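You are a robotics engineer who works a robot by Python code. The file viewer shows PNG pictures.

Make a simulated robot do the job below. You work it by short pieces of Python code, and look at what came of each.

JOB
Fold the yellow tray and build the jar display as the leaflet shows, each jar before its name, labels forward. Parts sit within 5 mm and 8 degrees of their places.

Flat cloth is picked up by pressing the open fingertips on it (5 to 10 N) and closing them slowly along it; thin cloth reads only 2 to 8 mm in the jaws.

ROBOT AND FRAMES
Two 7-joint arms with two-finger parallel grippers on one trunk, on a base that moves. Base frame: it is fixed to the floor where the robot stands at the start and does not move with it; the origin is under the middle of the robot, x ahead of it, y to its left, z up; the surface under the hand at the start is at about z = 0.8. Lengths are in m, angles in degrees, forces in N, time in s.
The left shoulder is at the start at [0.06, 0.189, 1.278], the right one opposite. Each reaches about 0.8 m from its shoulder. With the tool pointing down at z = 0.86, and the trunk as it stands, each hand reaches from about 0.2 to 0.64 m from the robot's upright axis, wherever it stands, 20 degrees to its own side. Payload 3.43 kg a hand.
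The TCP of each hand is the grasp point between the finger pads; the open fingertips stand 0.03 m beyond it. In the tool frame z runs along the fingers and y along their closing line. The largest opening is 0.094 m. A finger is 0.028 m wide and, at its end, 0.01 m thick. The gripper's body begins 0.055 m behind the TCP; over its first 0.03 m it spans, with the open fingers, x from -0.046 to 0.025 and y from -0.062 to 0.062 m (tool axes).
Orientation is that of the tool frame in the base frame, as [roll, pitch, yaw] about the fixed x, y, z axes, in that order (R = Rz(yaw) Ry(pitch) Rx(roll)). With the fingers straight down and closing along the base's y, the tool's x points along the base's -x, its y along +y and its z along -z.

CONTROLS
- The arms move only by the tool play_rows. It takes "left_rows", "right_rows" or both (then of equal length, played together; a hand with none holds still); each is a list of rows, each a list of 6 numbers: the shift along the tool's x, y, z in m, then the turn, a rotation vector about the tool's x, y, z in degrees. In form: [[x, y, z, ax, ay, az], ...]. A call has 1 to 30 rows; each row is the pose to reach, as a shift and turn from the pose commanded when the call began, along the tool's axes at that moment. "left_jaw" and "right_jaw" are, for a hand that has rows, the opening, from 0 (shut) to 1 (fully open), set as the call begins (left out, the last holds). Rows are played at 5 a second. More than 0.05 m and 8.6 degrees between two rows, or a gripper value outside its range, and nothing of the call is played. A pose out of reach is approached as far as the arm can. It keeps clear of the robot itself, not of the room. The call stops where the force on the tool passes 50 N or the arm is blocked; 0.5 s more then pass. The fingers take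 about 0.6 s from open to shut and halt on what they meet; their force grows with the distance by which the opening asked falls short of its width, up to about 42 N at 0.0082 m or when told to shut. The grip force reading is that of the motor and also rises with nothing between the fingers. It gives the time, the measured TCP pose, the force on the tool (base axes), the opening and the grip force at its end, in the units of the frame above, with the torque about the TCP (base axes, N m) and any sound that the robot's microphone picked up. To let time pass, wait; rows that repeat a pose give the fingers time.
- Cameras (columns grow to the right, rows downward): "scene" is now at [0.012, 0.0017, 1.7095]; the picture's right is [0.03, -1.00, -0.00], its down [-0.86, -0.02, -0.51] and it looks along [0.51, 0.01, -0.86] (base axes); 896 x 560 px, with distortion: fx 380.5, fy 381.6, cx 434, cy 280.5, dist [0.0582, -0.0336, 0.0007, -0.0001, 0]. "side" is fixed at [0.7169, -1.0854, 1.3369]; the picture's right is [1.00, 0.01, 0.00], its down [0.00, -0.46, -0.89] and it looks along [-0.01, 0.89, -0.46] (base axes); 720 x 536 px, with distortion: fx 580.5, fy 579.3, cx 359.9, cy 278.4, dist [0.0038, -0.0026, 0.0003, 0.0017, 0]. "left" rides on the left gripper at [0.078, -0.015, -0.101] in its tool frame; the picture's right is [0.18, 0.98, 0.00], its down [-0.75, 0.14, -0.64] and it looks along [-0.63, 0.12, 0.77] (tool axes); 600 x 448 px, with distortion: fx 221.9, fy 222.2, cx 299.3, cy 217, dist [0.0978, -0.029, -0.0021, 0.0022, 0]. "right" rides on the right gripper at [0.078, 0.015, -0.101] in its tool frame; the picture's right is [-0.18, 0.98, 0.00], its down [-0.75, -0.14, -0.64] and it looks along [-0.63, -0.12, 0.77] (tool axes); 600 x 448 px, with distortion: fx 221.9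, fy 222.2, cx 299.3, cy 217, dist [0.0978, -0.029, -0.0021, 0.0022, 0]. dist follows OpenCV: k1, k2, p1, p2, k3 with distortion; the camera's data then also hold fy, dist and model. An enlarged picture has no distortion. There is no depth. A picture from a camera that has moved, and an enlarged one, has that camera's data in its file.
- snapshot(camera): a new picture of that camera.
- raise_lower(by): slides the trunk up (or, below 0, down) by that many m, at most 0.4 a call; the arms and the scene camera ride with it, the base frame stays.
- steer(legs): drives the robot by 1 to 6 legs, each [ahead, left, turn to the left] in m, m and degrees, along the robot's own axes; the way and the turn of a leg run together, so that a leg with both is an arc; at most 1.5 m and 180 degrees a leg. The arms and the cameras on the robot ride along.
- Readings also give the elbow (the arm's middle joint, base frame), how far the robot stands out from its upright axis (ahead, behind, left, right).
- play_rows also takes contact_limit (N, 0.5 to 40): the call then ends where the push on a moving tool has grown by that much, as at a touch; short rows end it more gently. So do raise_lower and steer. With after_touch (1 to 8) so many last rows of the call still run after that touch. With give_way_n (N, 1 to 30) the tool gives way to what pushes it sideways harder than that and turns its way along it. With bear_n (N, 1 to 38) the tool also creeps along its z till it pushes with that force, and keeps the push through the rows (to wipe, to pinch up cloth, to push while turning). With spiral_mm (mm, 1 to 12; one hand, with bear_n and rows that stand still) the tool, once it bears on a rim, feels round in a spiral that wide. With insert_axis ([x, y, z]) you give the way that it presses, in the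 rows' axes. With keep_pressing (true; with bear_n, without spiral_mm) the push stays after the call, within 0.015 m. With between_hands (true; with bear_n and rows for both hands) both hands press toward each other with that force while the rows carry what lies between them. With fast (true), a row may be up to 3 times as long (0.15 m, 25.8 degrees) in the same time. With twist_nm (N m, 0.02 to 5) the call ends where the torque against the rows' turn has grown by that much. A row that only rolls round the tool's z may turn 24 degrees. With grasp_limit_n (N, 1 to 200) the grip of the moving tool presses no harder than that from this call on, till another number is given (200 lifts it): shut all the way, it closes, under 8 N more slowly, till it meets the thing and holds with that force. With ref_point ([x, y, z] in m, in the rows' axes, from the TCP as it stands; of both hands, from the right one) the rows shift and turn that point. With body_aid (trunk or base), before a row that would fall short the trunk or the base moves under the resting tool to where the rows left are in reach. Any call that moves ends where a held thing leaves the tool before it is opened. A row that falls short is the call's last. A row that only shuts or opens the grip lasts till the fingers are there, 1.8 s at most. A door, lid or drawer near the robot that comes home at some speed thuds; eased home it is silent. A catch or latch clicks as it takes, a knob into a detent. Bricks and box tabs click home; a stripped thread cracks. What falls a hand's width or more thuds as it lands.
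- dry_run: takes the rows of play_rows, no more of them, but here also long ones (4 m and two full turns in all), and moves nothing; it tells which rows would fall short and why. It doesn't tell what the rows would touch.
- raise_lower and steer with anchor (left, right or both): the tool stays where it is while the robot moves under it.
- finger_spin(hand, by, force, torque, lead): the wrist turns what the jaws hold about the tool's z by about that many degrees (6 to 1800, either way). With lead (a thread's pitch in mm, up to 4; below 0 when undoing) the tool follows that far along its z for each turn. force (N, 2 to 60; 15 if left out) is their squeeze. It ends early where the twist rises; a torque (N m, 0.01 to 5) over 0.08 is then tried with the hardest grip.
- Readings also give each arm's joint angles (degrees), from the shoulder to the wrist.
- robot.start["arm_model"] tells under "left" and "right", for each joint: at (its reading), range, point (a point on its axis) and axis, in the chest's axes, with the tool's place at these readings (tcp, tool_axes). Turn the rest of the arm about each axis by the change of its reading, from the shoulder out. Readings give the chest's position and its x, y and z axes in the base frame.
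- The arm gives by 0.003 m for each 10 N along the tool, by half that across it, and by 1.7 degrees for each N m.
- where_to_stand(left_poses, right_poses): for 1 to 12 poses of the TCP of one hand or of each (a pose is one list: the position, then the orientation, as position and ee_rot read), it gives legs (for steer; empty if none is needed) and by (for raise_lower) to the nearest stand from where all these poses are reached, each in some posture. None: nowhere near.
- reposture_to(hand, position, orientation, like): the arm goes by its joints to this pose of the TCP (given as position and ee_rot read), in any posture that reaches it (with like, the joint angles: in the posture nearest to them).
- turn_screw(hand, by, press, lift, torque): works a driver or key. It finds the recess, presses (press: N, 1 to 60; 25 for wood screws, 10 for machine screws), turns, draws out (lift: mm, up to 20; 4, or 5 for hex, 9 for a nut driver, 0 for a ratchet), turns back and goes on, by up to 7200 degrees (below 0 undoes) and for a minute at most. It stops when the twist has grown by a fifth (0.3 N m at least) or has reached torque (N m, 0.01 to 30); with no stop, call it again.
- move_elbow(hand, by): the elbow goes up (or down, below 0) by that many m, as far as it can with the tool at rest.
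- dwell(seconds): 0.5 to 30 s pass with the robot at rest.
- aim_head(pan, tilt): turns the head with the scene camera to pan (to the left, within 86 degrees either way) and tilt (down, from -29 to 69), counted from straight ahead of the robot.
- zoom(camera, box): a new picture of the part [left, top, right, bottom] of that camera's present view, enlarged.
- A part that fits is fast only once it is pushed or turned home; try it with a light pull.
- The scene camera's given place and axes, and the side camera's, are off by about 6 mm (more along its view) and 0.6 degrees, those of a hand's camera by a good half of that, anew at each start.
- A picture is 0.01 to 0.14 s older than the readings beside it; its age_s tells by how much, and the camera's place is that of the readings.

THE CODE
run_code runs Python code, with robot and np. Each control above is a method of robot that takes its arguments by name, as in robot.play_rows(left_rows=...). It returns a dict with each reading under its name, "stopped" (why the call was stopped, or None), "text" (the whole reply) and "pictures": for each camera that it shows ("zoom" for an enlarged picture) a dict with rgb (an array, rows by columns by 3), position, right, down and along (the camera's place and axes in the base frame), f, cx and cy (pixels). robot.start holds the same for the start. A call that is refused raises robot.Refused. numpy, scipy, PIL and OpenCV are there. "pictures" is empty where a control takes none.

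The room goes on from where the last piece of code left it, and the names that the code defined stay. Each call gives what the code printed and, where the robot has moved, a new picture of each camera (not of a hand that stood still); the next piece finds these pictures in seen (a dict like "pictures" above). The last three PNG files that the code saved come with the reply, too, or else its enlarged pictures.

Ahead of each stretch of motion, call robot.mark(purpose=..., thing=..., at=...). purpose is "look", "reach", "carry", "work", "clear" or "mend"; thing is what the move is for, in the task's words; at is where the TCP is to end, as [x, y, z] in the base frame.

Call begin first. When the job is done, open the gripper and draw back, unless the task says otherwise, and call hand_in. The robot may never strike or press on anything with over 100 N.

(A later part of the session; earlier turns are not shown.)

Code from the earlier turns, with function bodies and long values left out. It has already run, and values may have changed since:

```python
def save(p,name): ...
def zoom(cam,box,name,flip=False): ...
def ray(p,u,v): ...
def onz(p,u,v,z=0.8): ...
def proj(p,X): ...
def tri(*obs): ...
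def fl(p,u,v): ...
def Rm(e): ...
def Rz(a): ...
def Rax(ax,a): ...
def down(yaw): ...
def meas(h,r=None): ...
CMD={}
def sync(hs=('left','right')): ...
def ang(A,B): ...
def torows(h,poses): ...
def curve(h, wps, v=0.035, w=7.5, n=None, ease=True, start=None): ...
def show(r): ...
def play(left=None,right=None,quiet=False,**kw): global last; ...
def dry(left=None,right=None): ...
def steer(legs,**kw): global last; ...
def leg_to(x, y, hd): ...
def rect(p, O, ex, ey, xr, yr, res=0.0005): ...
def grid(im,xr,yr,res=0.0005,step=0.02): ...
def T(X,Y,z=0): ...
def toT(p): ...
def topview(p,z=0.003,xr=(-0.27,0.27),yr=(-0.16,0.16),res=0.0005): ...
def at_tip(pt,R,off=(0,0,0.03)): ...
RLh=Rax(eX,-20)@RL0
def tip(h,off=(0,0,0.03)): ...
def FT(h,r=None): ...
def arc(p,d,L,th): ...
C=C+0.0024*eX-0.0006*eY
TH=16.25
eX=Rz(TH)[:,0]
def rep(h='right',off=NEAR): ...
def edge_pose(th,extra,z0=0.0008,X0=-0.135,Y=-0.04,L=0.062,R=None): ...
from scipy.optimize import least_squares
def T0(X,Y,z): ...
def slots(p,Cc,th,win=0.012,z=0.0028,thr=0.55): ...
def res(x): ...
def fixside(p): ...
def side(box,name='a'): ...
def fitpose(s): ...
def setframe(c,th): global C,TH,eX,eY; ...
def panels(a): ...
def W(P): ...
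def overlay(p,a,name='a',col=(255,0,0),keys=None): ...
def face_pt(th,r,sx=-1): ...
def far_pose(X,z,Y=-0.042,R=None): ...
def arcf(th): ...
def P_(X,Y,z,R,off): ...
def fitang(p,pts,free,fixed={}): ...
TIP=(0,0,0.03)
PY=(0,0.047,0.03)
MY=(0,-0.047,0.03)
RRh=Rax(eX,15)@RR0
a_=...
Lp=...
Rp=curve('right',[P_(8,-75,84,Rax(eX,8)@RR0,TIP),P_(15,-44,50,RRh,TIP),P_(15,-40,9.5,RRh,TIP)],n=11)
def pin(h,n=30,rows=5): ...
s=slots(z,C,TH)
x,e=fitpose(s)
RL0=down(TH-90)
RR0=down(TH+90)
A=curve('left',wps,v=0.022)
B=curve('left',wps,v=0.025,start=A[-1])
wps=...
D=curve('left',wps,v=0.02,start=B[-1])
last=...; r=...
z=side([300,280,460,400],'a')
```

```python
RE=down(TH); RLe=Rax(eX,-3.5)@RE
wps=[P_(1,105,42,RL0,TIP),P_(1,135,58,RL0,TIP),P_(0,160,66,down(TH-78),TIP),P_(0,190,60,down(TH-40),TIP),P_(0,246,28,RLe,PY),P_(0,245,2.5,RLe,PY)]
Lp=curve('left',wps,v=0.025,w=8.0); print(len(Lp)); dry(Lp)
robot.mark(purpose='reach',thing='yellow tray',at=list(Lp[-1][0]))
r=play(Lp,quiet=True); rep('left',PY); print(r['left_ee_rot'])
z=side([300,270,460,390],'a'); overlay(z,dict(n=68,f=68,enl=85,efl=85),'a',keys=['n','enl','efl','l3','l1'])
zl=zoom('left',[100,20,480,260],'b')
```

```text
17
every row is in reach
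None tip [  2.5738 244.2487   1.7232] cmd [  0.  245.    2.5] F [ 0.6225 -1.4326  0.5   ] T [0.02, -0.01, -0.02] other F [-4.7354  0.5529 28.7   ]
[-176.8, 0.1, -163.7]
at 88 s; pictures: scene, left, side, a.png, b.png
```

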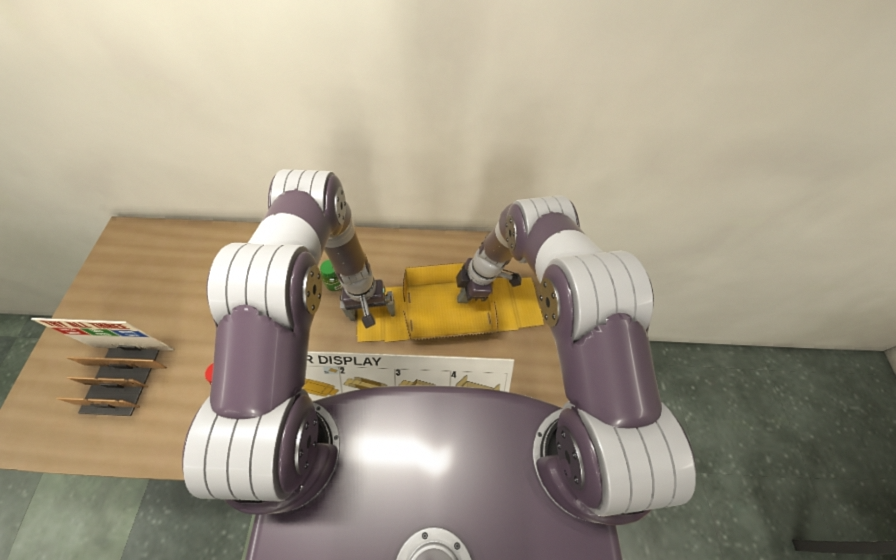

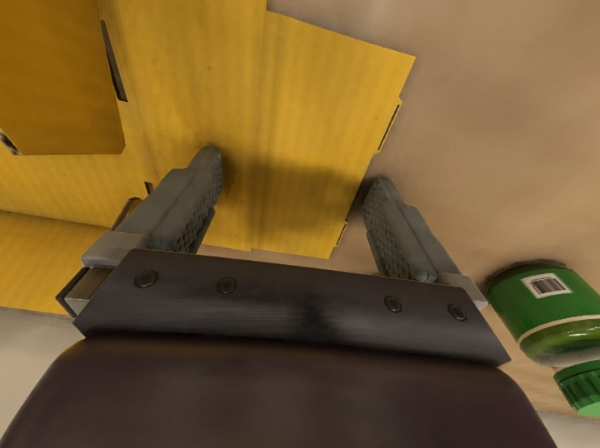

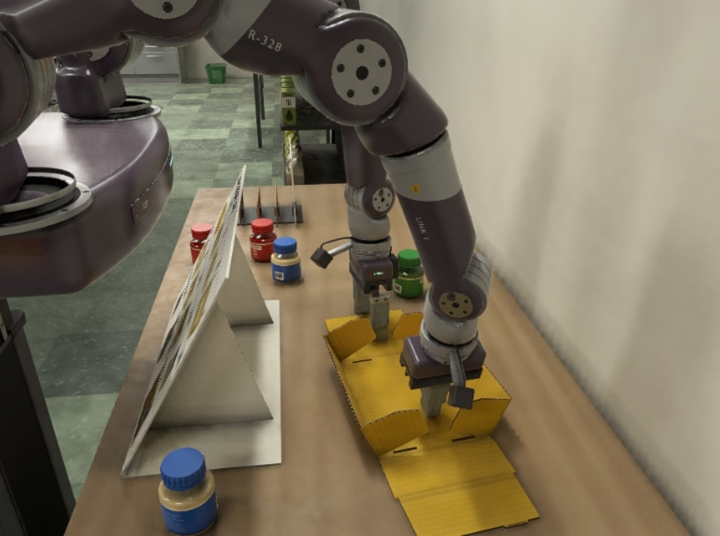

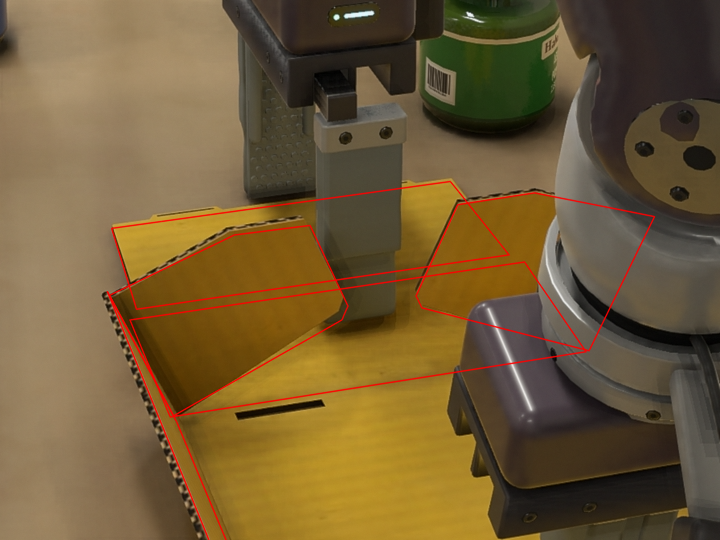

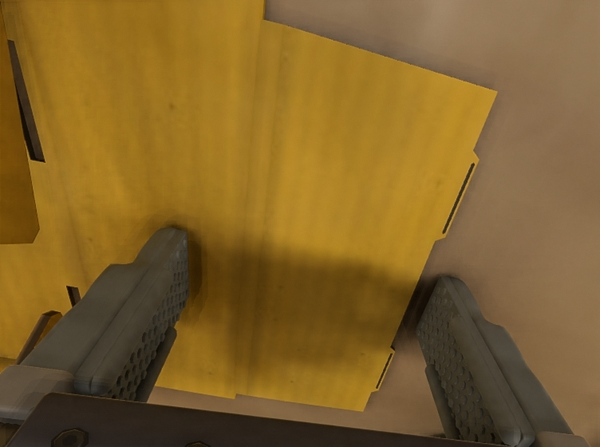

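```python
RLe=Rax(eX,-4.0)@RE
def lp(Y,z,R=None,X=-2,off=PY): return P_(X,Y,z,RLe if R is None else R,off)
rows=[lp(243,1.0),lp(239.5,0.7),lp(236.5,0.7)]+[lp(234.5,0.8)]*3
robot.mark(purpose='work',thing='yellow tray',at=list(rows[-1][0]))
r=play(rows,quiet=True); rep('left',PY); print(r['left_ee_rot'])
z=side([345,290,395,328],'a')
zl=zoom('left',[330,150,420,240],'b')
```

```text
None tip [  0.3162 235.4196   0.6024] cmd [ -2.  234.5   0.8] F [0.4246 8.6388 1.15  ] T [0.31, 0.16, 0.01] other F [-4.4518 -2.0726 27.74  ]
[-176.9, 0.2, -163.8]
at 89 s; pictures: scene, left, side, a.png, b.png
```

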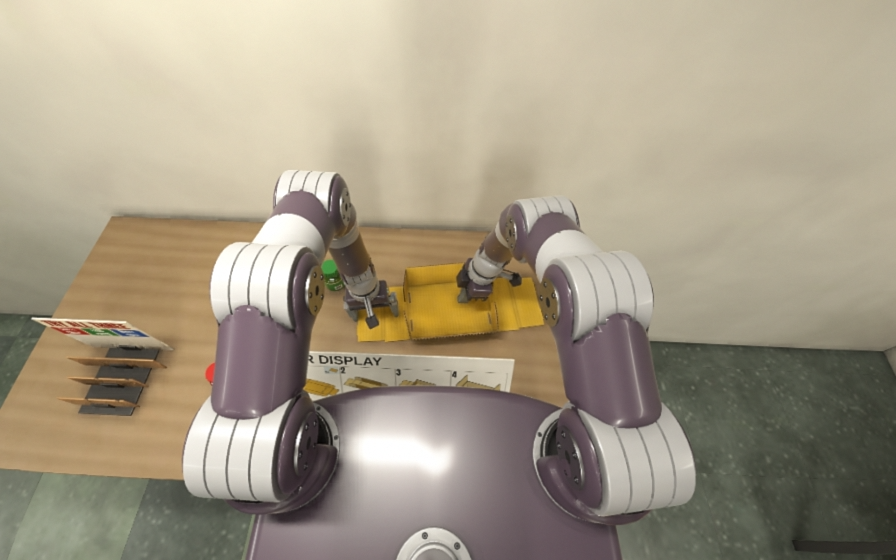

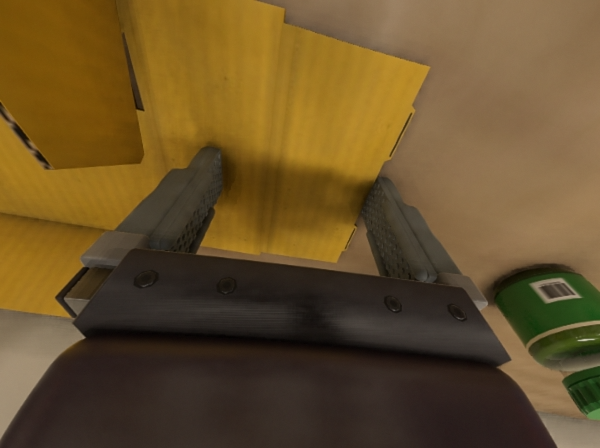

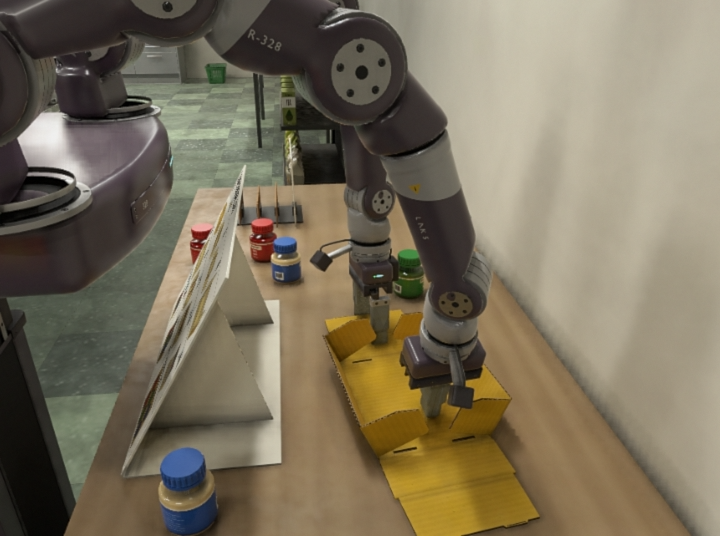

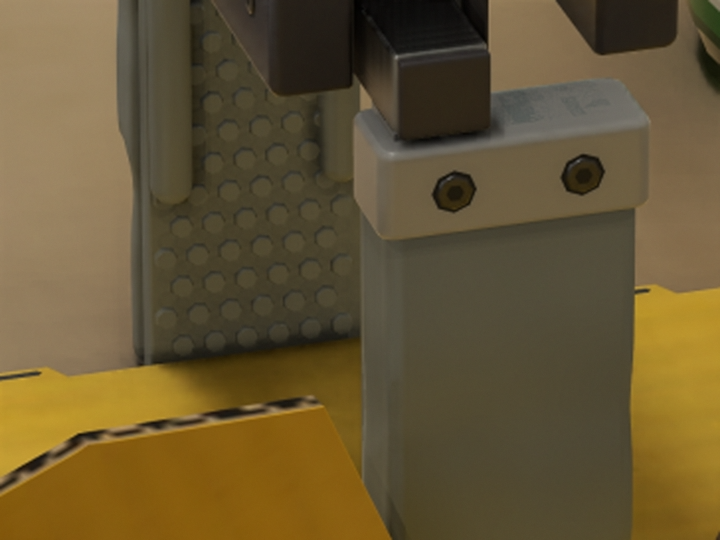

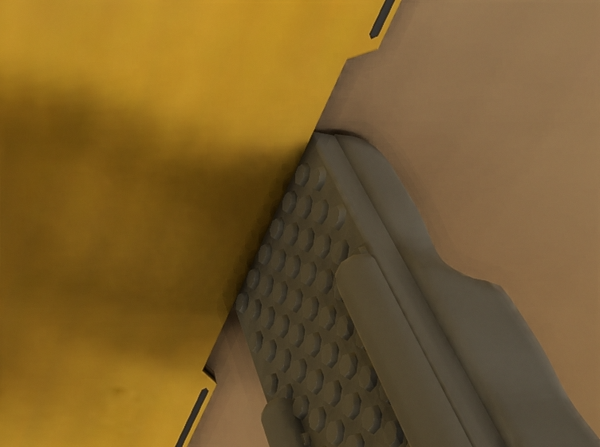

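```python
def arcl(th,o=4.5): t=np.radians(th); return lp(239-63*(1-np.cos(t))-o,0.8+63*np.sin(t))
rows=[arcl(t,o) for t,o in ((2,4.8),(6,5.2),(12,5.5),(19,5.5),(27,5.5),(36,5.5),(45,5.5))]
robot.mark(purpose='work',thing='yellow tray',at=list(rows[-1][0]))
r=play(rows,quiet=True); rep('left',PY)
z=side([300,260,460,380],'a'); overlay(z,dict(n=68,f=68,enl=81,efl=85,l2=22,l3=23),'a',keys=['l3','l1'])
```

```text
None tip [ -0.324  218.6418  45.9613] cmd [ -2.     215.0477  45.3477] F [1.4733 8.9465 6.1   ] T [0.54, 0.07, -0.1] other F [-3.2539 -1.8606 31.7   ]
at 91 s; pictures: scene, left, side, a.png
```

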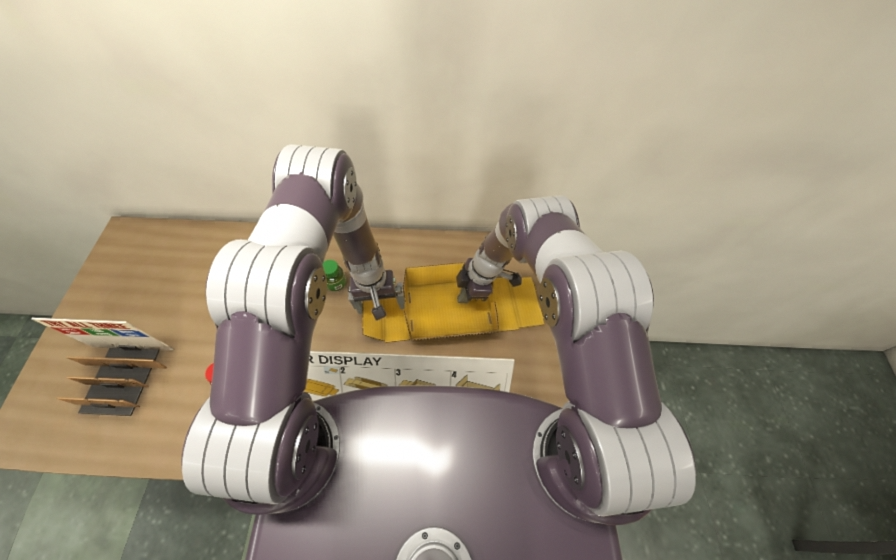

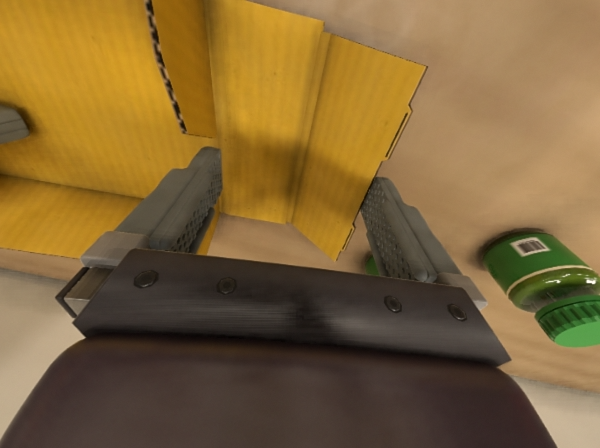

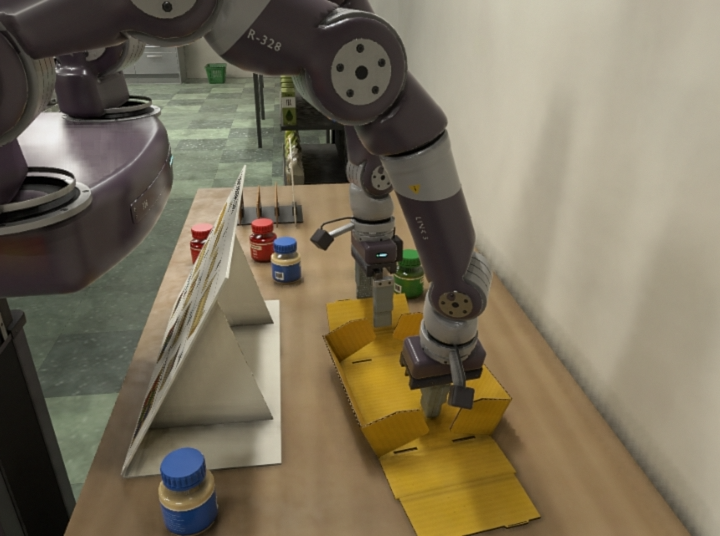

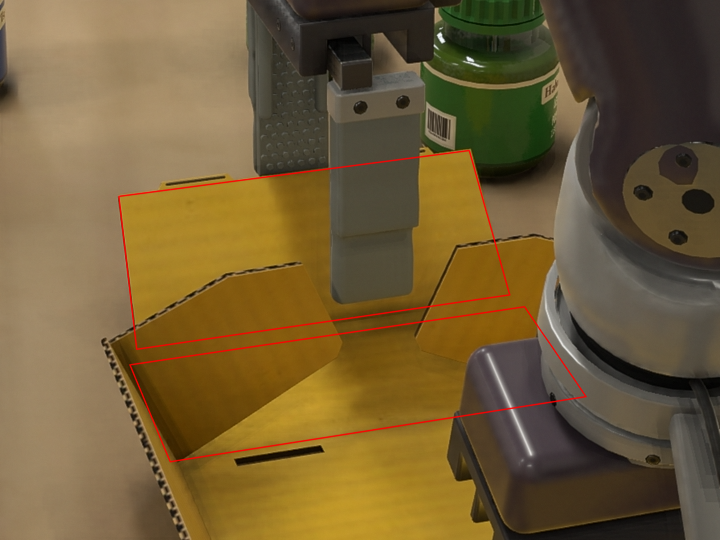

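```python
def flap_face(phi,r,a1=0,share=0.5):
    t1=np.radians(a1); t2=np.radians(a1+(phi-a1)*share); t=np.radians(phi)
    return (109+64*np.cos(t1)+6.5*np.cos(t2)+r*np.cos(t)+1.4*np.sin(t), 1.4+64*np.sin(t1)+6.5*np.sin(t2)+r*np.sin(t)-1.4*np.cos(t))
pts=[(214-4.5,51),(204.9-3.5,56),(195-2.5,57),(184.4-2,54.5)]+[(flap_face(f,47)[0]-1.5,flap_face(f,47)[1]-0.8) for f in (100,115,130,142,152,158)]
rows=[lp(a,b) for a,b in pts]
robot.mark(purpose='work',thing='yellow tray',at=list(rows[-1][0]))
r=play(rows+[rows[-1]]*8,quiet=True); rep('left',PY)
z=side([300,270,460,390],'a'); overlay(z,dict(n=68,f=68,enl=81,efl=85,l2=79,l3=79),'a',keys=['l3','l1'])
```

```text
None tip [  1.6589 130.2892  25.3082] cmd [ -2.     129.6871  25.8851] F [0.1017 1.2727 0.9   ] T [0.08, 0.0, -0.02] other F [-3.2929  1.4226 30.08  ]
at 94 s; pictures: scene, left, side, a.png
```

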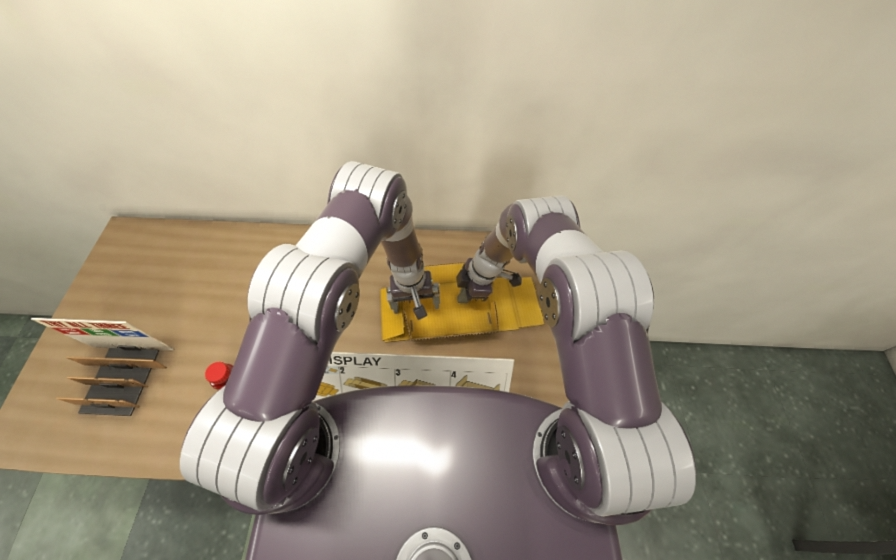

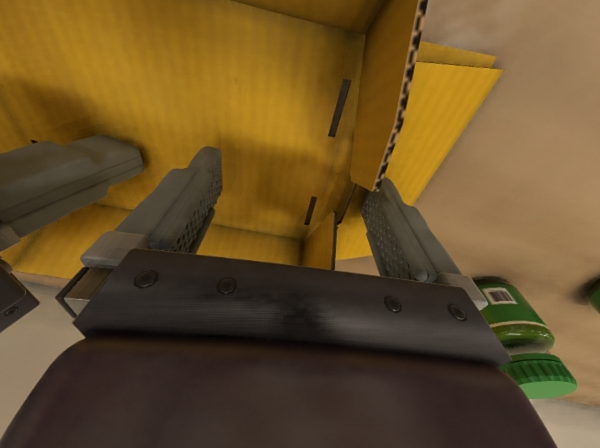

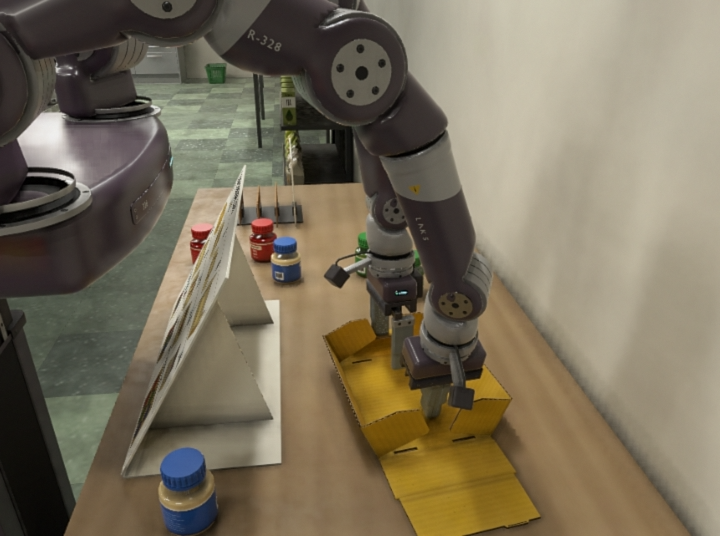

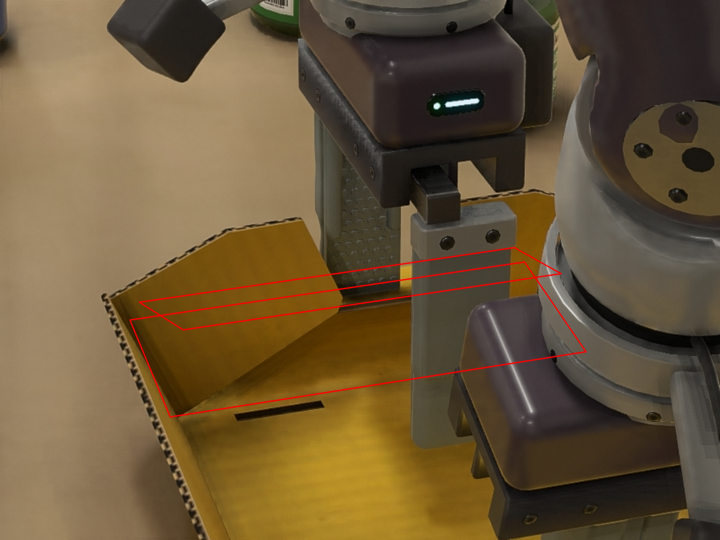

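```python
def cp(Y,z,b=0,X=-2.5): return P_(X,Y,z,Rax(eX,-b)@RE,TIP)   # b: top leans to +Y
Lp=curve('left',[cp(105,34,3),cp(140,34,1),cp(170,26,0),cp(177.5,22,0)],v=0.028)
robot.mark(purpose='reach',thing='yellow tray',at=list(Lp[-1][0]))
r=play(Lp,quiet=True); rep('left',TIP)
z=side([300,260,460,380],'a'); overlay(z,dict(n=68,f=68,enl=81,efl=85,l2=45,l3=45),'a',keys=['l3','l1'])
overlay(seen_l:=robot.zoom(camera='left',box=[120,0,480,270])['pictures']['zoom'],dict(l2=45,l3=45),'b',keys=['l3','l1','l2'])
```

```text
None tip [ -1.5178 176.9382  21.4007] cmd [ -2.5 177.5  22. ] F [ 0.7794 -0.5408  0.2   ] T [0.03, 0.01, 0.0] other F [-3.3309  1.0795 30.5   ]
at 96 s; pictures: scene, left, side, a.png, b.png
```

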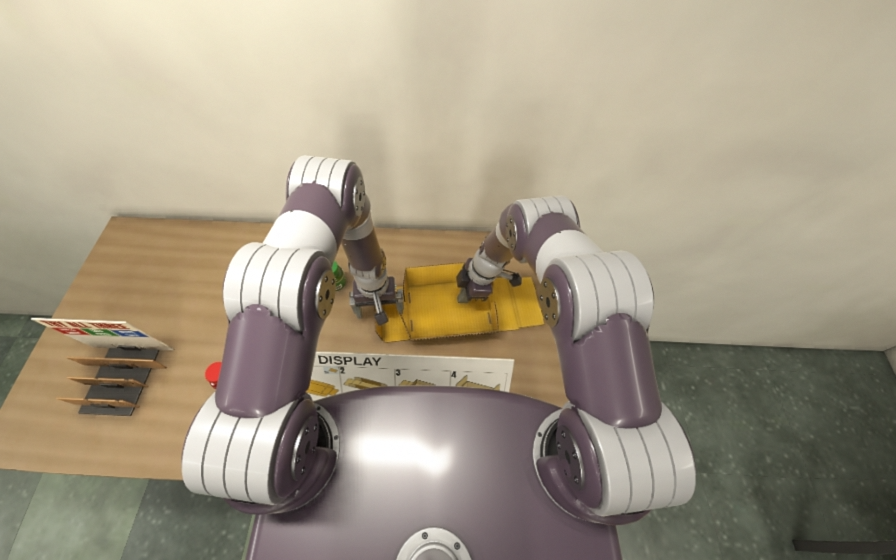

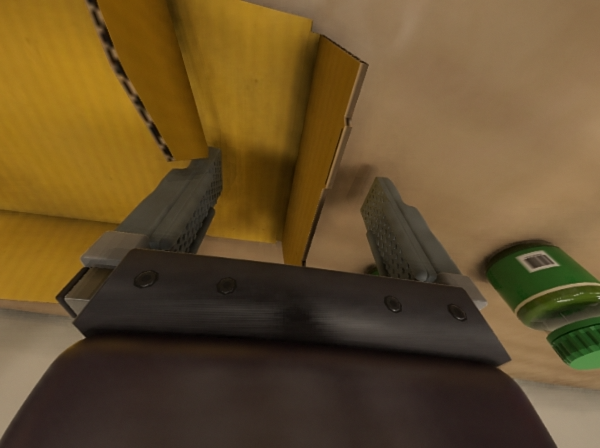

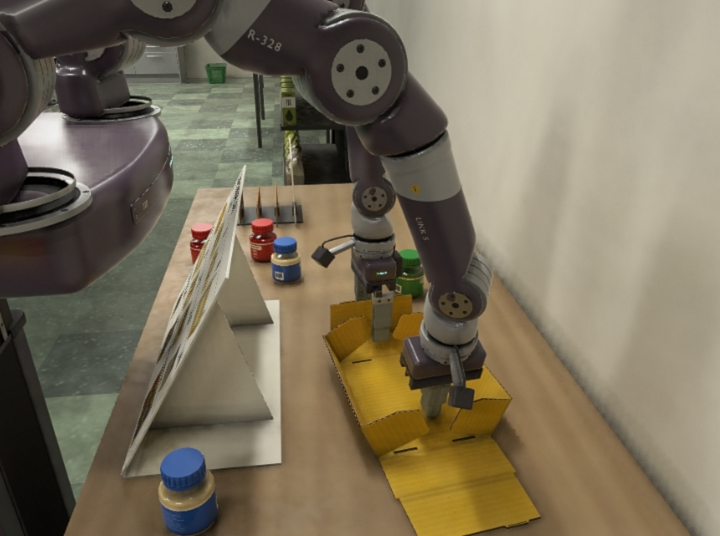

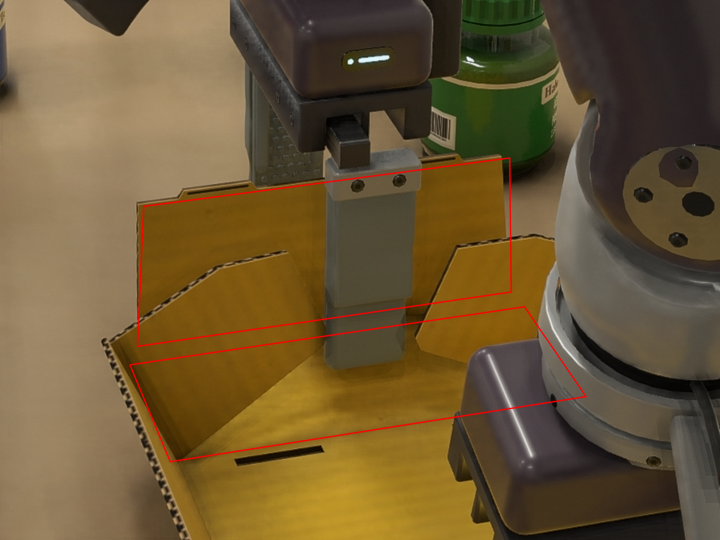

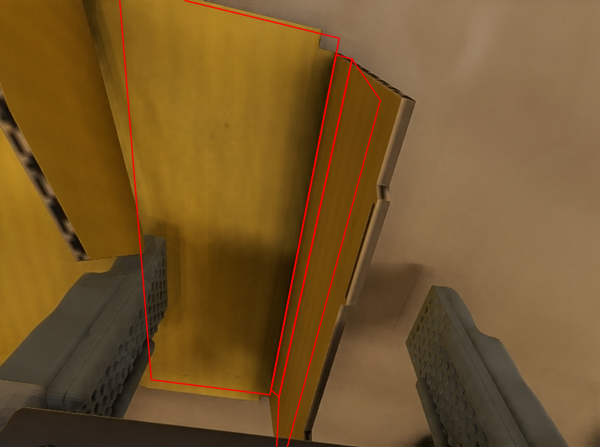

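```python
p0=CMD['left']
r=play([p0]*3,left_jaw=0.0,grasp_limit_n=15,quiet=True); rep('left',TIP); print(r['left_opening'],r['left_finger_force'])
def grip_pose(a1,lean,r=16):
    phi=90+lean; t1=np.radians(a1); t2=np.radians((a1+phi)/2); t=np.radians(phi)
    return cp(109+64*np.cos(t1)+6.5*np.cos(t2)+r*np.cos(t),1.4+64*np.sin(t1)+6.5*np.sin(t2)+r*np.sin(t),-lean)
rows=[grip_pose(a,l) for a,l in ((4,0),(12,0),(23,0),(35,1),(47,2),(59,3),(70,5),(80,7),(88,9),(94,10))]
robot.mark(purpose='work',thing='yellow tray',at=list(rows[-1][0]))
r=play(rows+[rows[-1]]*2,quiet=True); rep('left',TIP); print(r['left_opening'],r['left_finger_force'])
z=side([300,260,460,400],'a'); overlay(z,dict(n=68,f=68,enl=95,efl=95,l1=94,l2=3,l3=3),'a',keys=['l3','l1'])
```

```text
None tip [ -1.7815 176.6648  21.4001] cmd [ -2.5 177.5  22. ] F [-0.0779  0.0541  0.01  ] T [-0.11, 0.14, 0.07] other F [-3.4709  1.0996 30.82  ]
0.0071 13.4
None tip [  0.2586 100.8614  89.9119] cmd [ -2.5    100.9651  87.4526] F [-0.856   2.2721  7.75  ] T [0.18, 0.17, -0.04] other F [-2.2038  0.9787 30.06  ]
0.0076 16.2
at 104 s; pictures: scene, left, side, a.png
```

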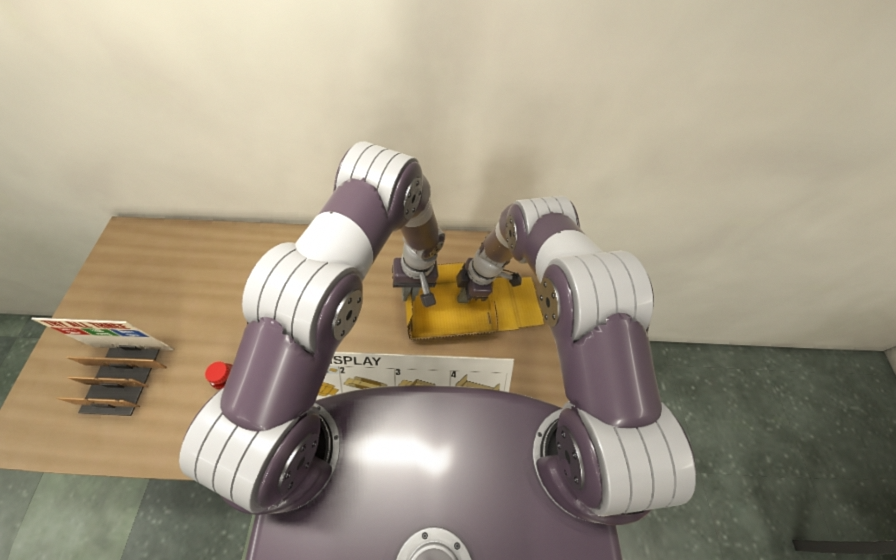

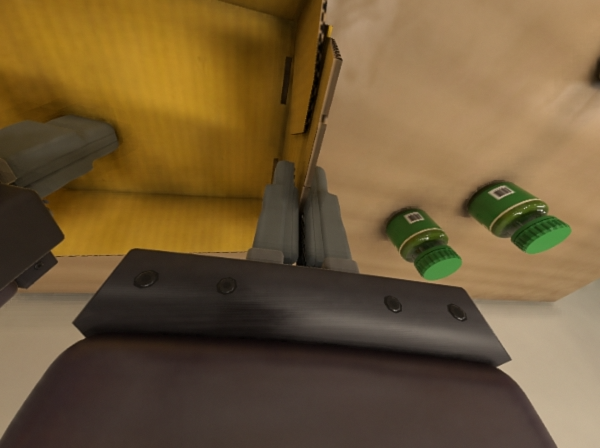

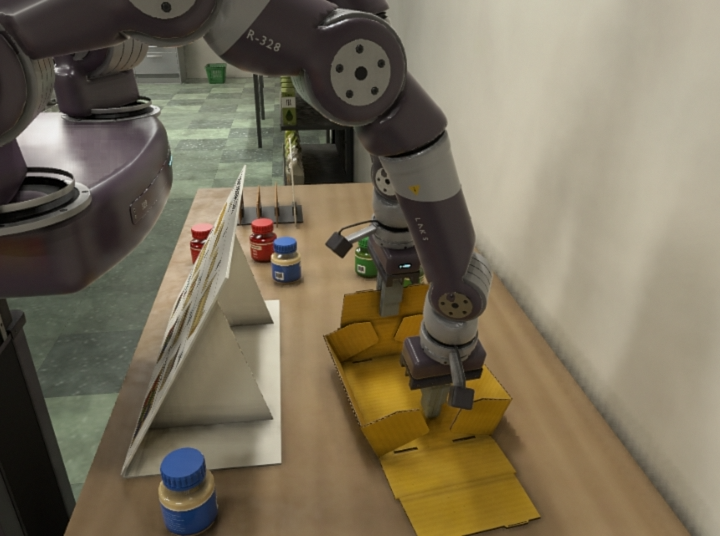

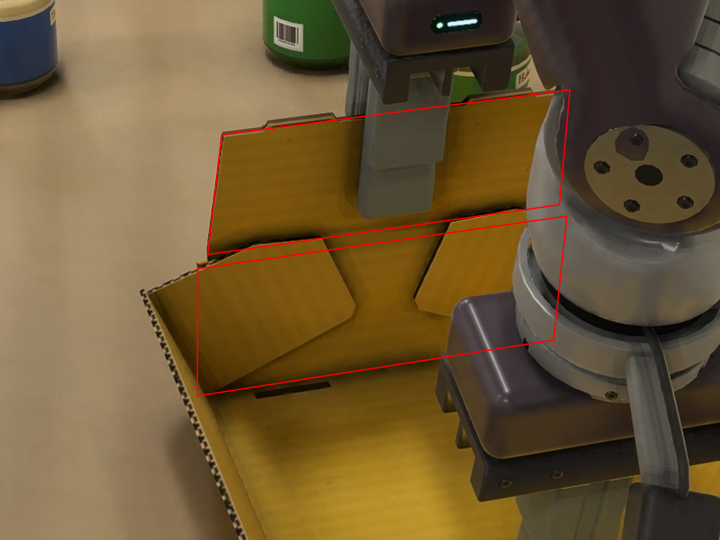

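```python
def op(s,z,b,w,X=-2.5):
    # outer pad corner at (s,z), hand leaning b deg outward, jaws w mm
    return P_(X,s,z,Rax(eX,-b)@RE,(0,w/2000,0.03))
rows=[op(110,88,-8,16),op(110.5,76,-4,16),op(110.5,62,-1,16),op(110.5,54,0,16)]
robot.mark(purpose='work',thing='yellow tray',at=list(rows[-1][0]))
r=play(rows,left_jaw=16/94,quiet=True); rep('left',(0,0.008,0.03)); print(r['left_opening'])
z=side([300,260,460,400],'b')
```

```text
stopped in row 4 (left hand): the force on the tool passed its limit at 56 N (the readings are from after the stop); the commanded pose is now the measured one tip [  5.2567 112.5474  85.2489] cmd [  5.2567 112.5474  85.2489] F [-0.393   2.9284  8.3   ] T [0.26, 0.28, -0.01] other F [-1.0674  0.6251  8.    ]
0.0168
at 105 s; hardest force stop 56 N; pictures: scene, right, left, side, b.png
```

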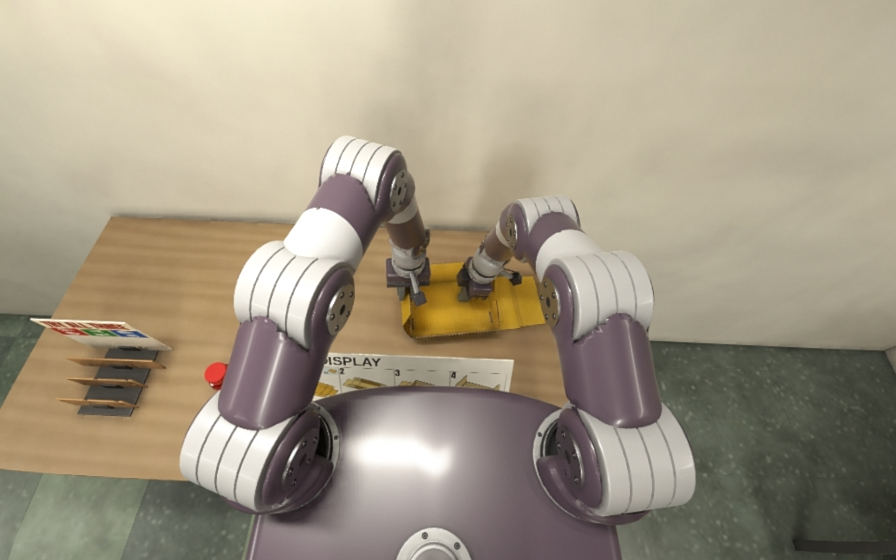

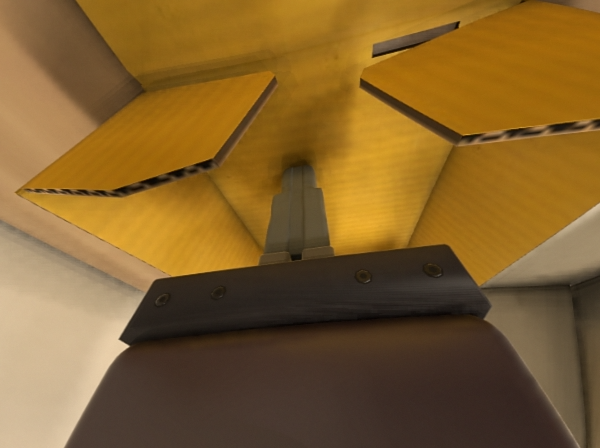

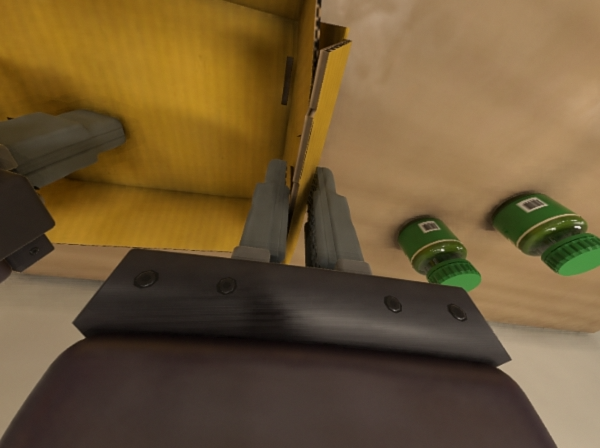

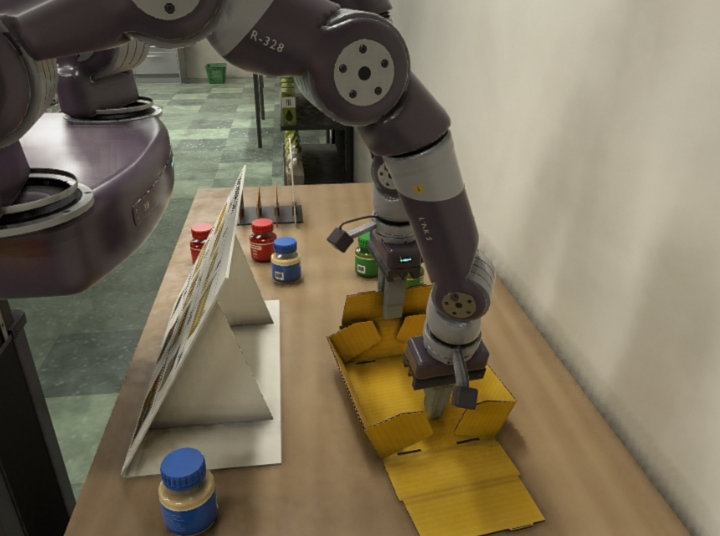

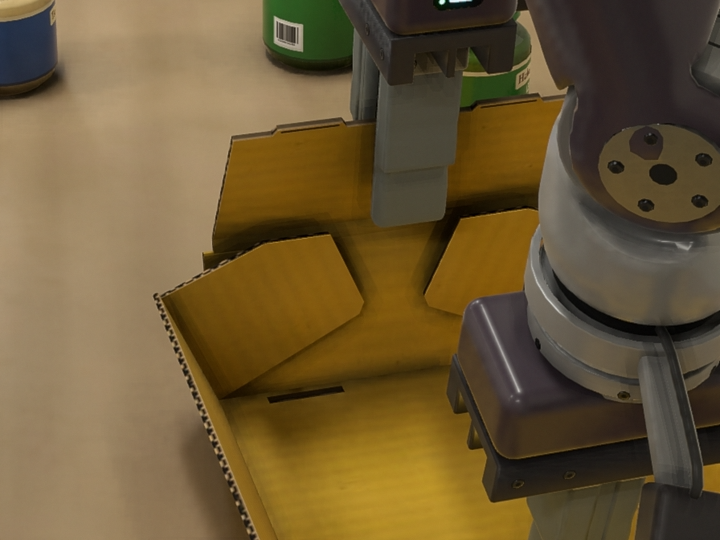

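```python
print(last['text'])
sync()
p,R=CMD['right']; robot.mark(purpose='mend',thing='yellow tray',at=list(p))
r=play(right=[(p,R)]*4,bear_n=25,keep_pressing=True,insert_axis=list(map(float,R.T@np.array([0,0,-1.]))),quiet=True); rep('right',TIP)
z=side([300,280,560,520],'a'); s=slots(z,C,TH); x,e=fitpose(s); print(s.keys(),x,e); setframe(x[:2],x[2]); RE=down(TH)
sync(['left']); rep('left',(0,0.008,0.03))
overlay(z,dict(n=68,f=68,enl=90,efl=90,enr=87,efr=84,l1=82,l2=15,l3=15),'a')
```

```text
t: 105.3
left_position: [0.7555, -0.3123, 0.9144]
left_ee_rot: [174.8, -0.3, -163.6]
left_wrist_force: [-1.2, 2.7, 8.3]
left_ft_torque: [0.26, 0.28, -0.01]
left_opening: 0.0168
left_finger_force: 6.1
left_joint angles: [-18.8, 57.6, 17.6, 88.5, -13.8, 19.3, 39.1]
left_elbow: [0.6546, -0.3091, 1.3682]
right_position: [0.8139, -0.4531, 0.835]
right_ee_rot: [-179.8, 14.8, -73.7]
right_wrist_force: [-1.2, 0.3, 8.0]
right_ft_torque: [-0.04, 0.03, 0.04]
right_opening: 0.0
right_finger_force: 32.5
right_joint angles: [-8.7, 66.6, 35.9, 55.4, 36.1, 25.7, -121.5]
right_elbow: [0.7004, -0.5424, 1.2717]
left joints allow a turn about the tool's z of: [210.0, -130.0]
trunk travel left (down, up): [-0.851, 0.139]
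robot x, y, heading: [0.3318, -0.4577, 8.9]
stands out: [0.536, 0.262, 0.272, 0.267]
chest position: [0.3327, -0.4585, 1.2769]
chest axes: [[0.9872, 0.1592, -0.0011], [-0.1592, 0.9872, 0.0001], [0.0011, 0.0, 1.0]]
head pan, tilt: [1.5, 59.6]
stops so far: 1, the hardest at 56 N
stopped in row 4 (left hand): the force on the tool passed its limit at 56 N (the readings are from after the stop); the commanded pose is now the measured one
None tip [ 22.1884 -41.8716   5.6827] cmd [ 22.1884 -41.8716   5.6827] F [-4.8001 -1.981  21.41  ] T [-0.23, 0.12, -0.04] other F [2.3018 2.8792 5.65  ]
dict_keys([(-1, -1), (-1, 1), (1, -1)]) [ 0.7843 -0.4153 16.3045] [ 0.4  0.   0.2 -0.2 -0.6  0.2]
None tip [  1.0084 117.4888  85.5666] cmd [  1.0084 117.4888  85.5666] F [2.301  2.8798 5.65  ] T [0.2, 0.09, -0.07] other F [-4.7995 -1.9823 21.41  ]
at 106 s; pictures: scene, side, a.png
```

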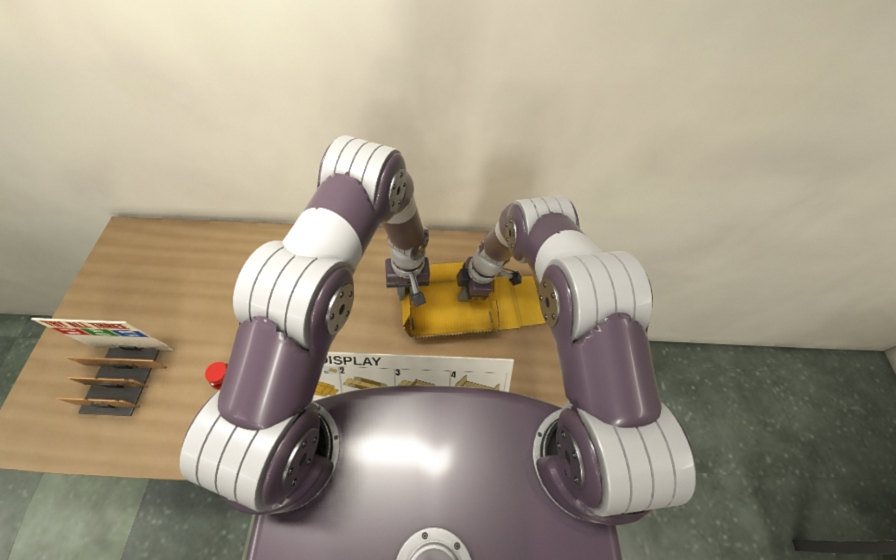

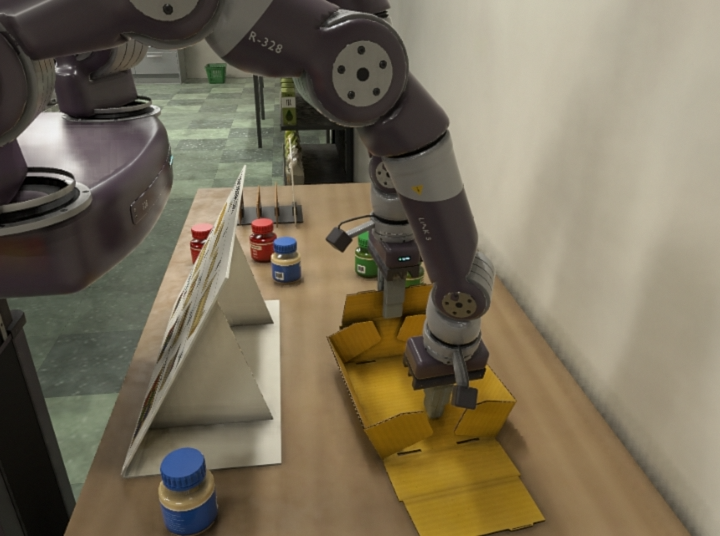

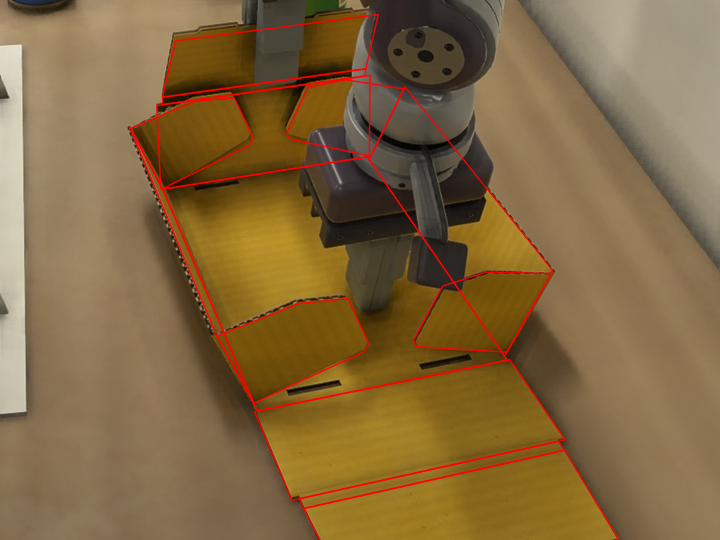

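```python
robot.mark(purpose='mend',thing='yellow tray',at=list(op(152,40,35,94,X=0)[0]))
c0=CMD['left']
rows=[(c0[0]+[0,0,0.002],c0[1]),op(157,88,0,94,X=0),op(162,80,8,94,X=0),op(164,70,16,94,X=0),op(163,58,24,94,X=0),op(159,47,31,94,X=0),op(154,41,35,94,X=0)]
dry(rows)
r=play(rows,left_jaw=1.0,quiet=True,contact_limit=None) if False else play(rows,left_jaw=1.0,quiet=True); rep('left',PY)
z=side([300,260,460,400],'a'); overlay(z,dict(n=68,f=68,enl=85,efl=85,l1=55,l2=35,l3=35),'a',keys=['l1','l2','l3'])
zl=robot.zoom(camera='left',box=[120,0,480,270])['pictures']['zoom']; overlay(zl,dict(l1=55,l2=35,l3=35),'b',keys=['l3','l1','l2'])
```

```text
every row is in reach
None tip [ -0.997  161.5882  42.603 ] cmd [  0. 154.  41.] F [-0.1804 15.0561 11.1   ] T [0.97, 0.35, -0.1] other F [-5.4041 -5.2958 25.1   ]
at 108 s; pictures: scene, left, side, a.png, b.png
```

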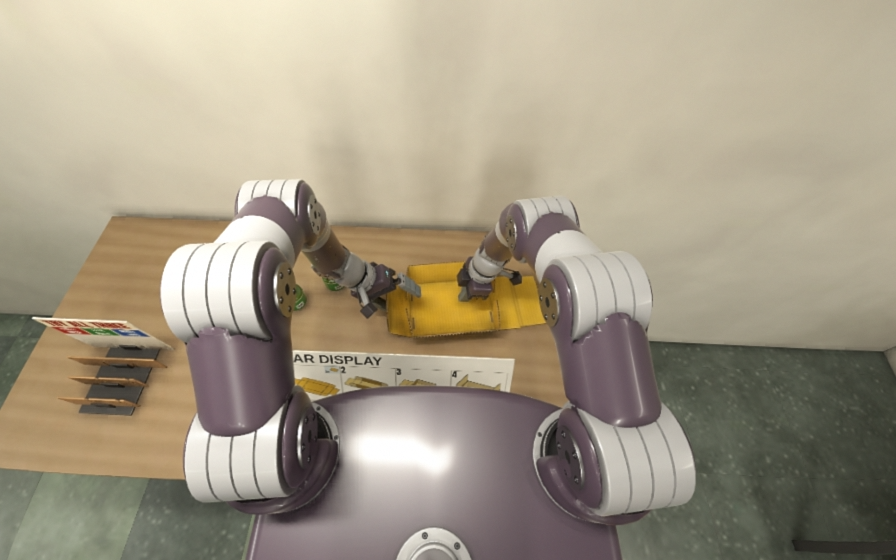

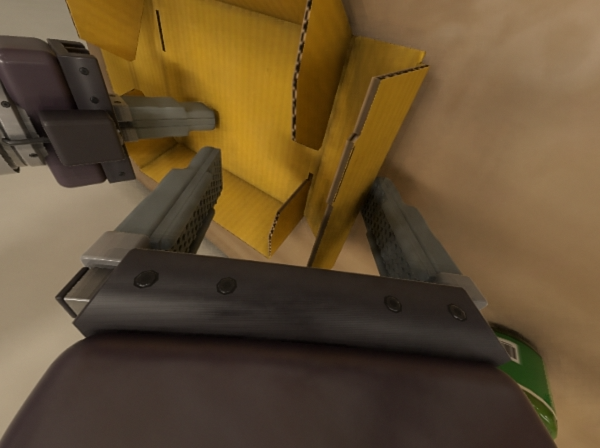

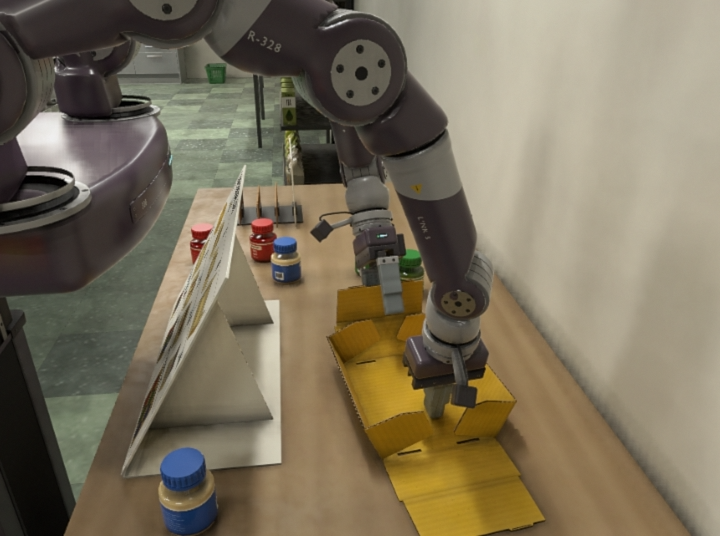

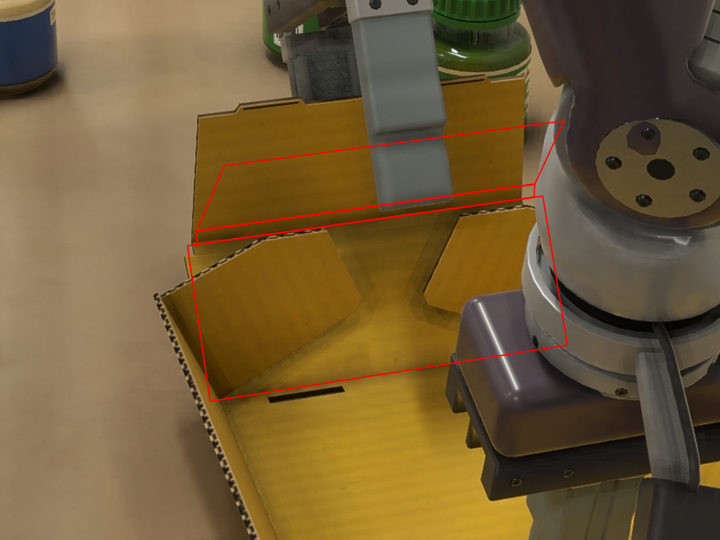

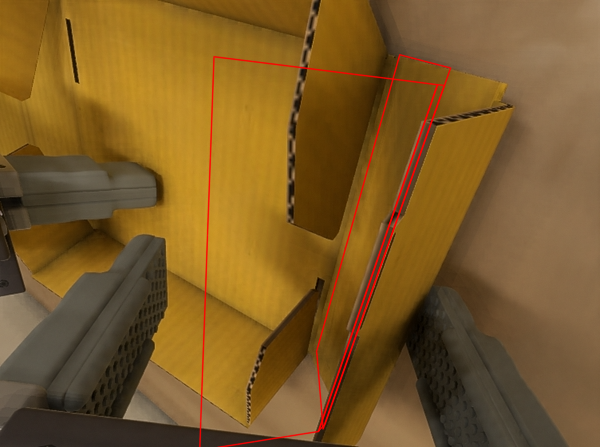

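```python
def fitmulti(obs,free,fixed={},tie=None):
    def rs(x):
        a={**fixed,**dict(zip(free,x))}
        if tie: a=tie(a)
        P=panels(a); return np.concatenate([(proj(p,W(P[k][i]))[0]-np.array(uv))/p['f']*np.linalg.norm(W(P[k][i])[0]-p['position'])*1000 for p,k,i,uv in obs])
    so=least_squares(rs,list(free.values())); return dict(zip(free,np.round(so.x,1))),np.round(so.fun,1)
tie=lambda a:{**a,'l3':a['l2']}
a_,e=fitmulti([(z,'l3',3,(198,116)),(z,'l1',3,(185,256)),(zl,'l3',3,(427,121)),(zl,'l1',3,(503,84)),(zl,'l3',0,(512,104))],dict(l1=40,l2=30),tie=tie); print(a_,e)
overlay(zl,tie(a_),'b',keys=['l3','l1','l2'])
```

```text
{'l1': np.float64(37.8), 'l2': np.float64(27.3)} [-1.2 -0.2 -2.2 -0.2 -0.1 -0.5  2.1 -0.8 -1.7 -1.2]
at 108 s; pictures: b.png
```

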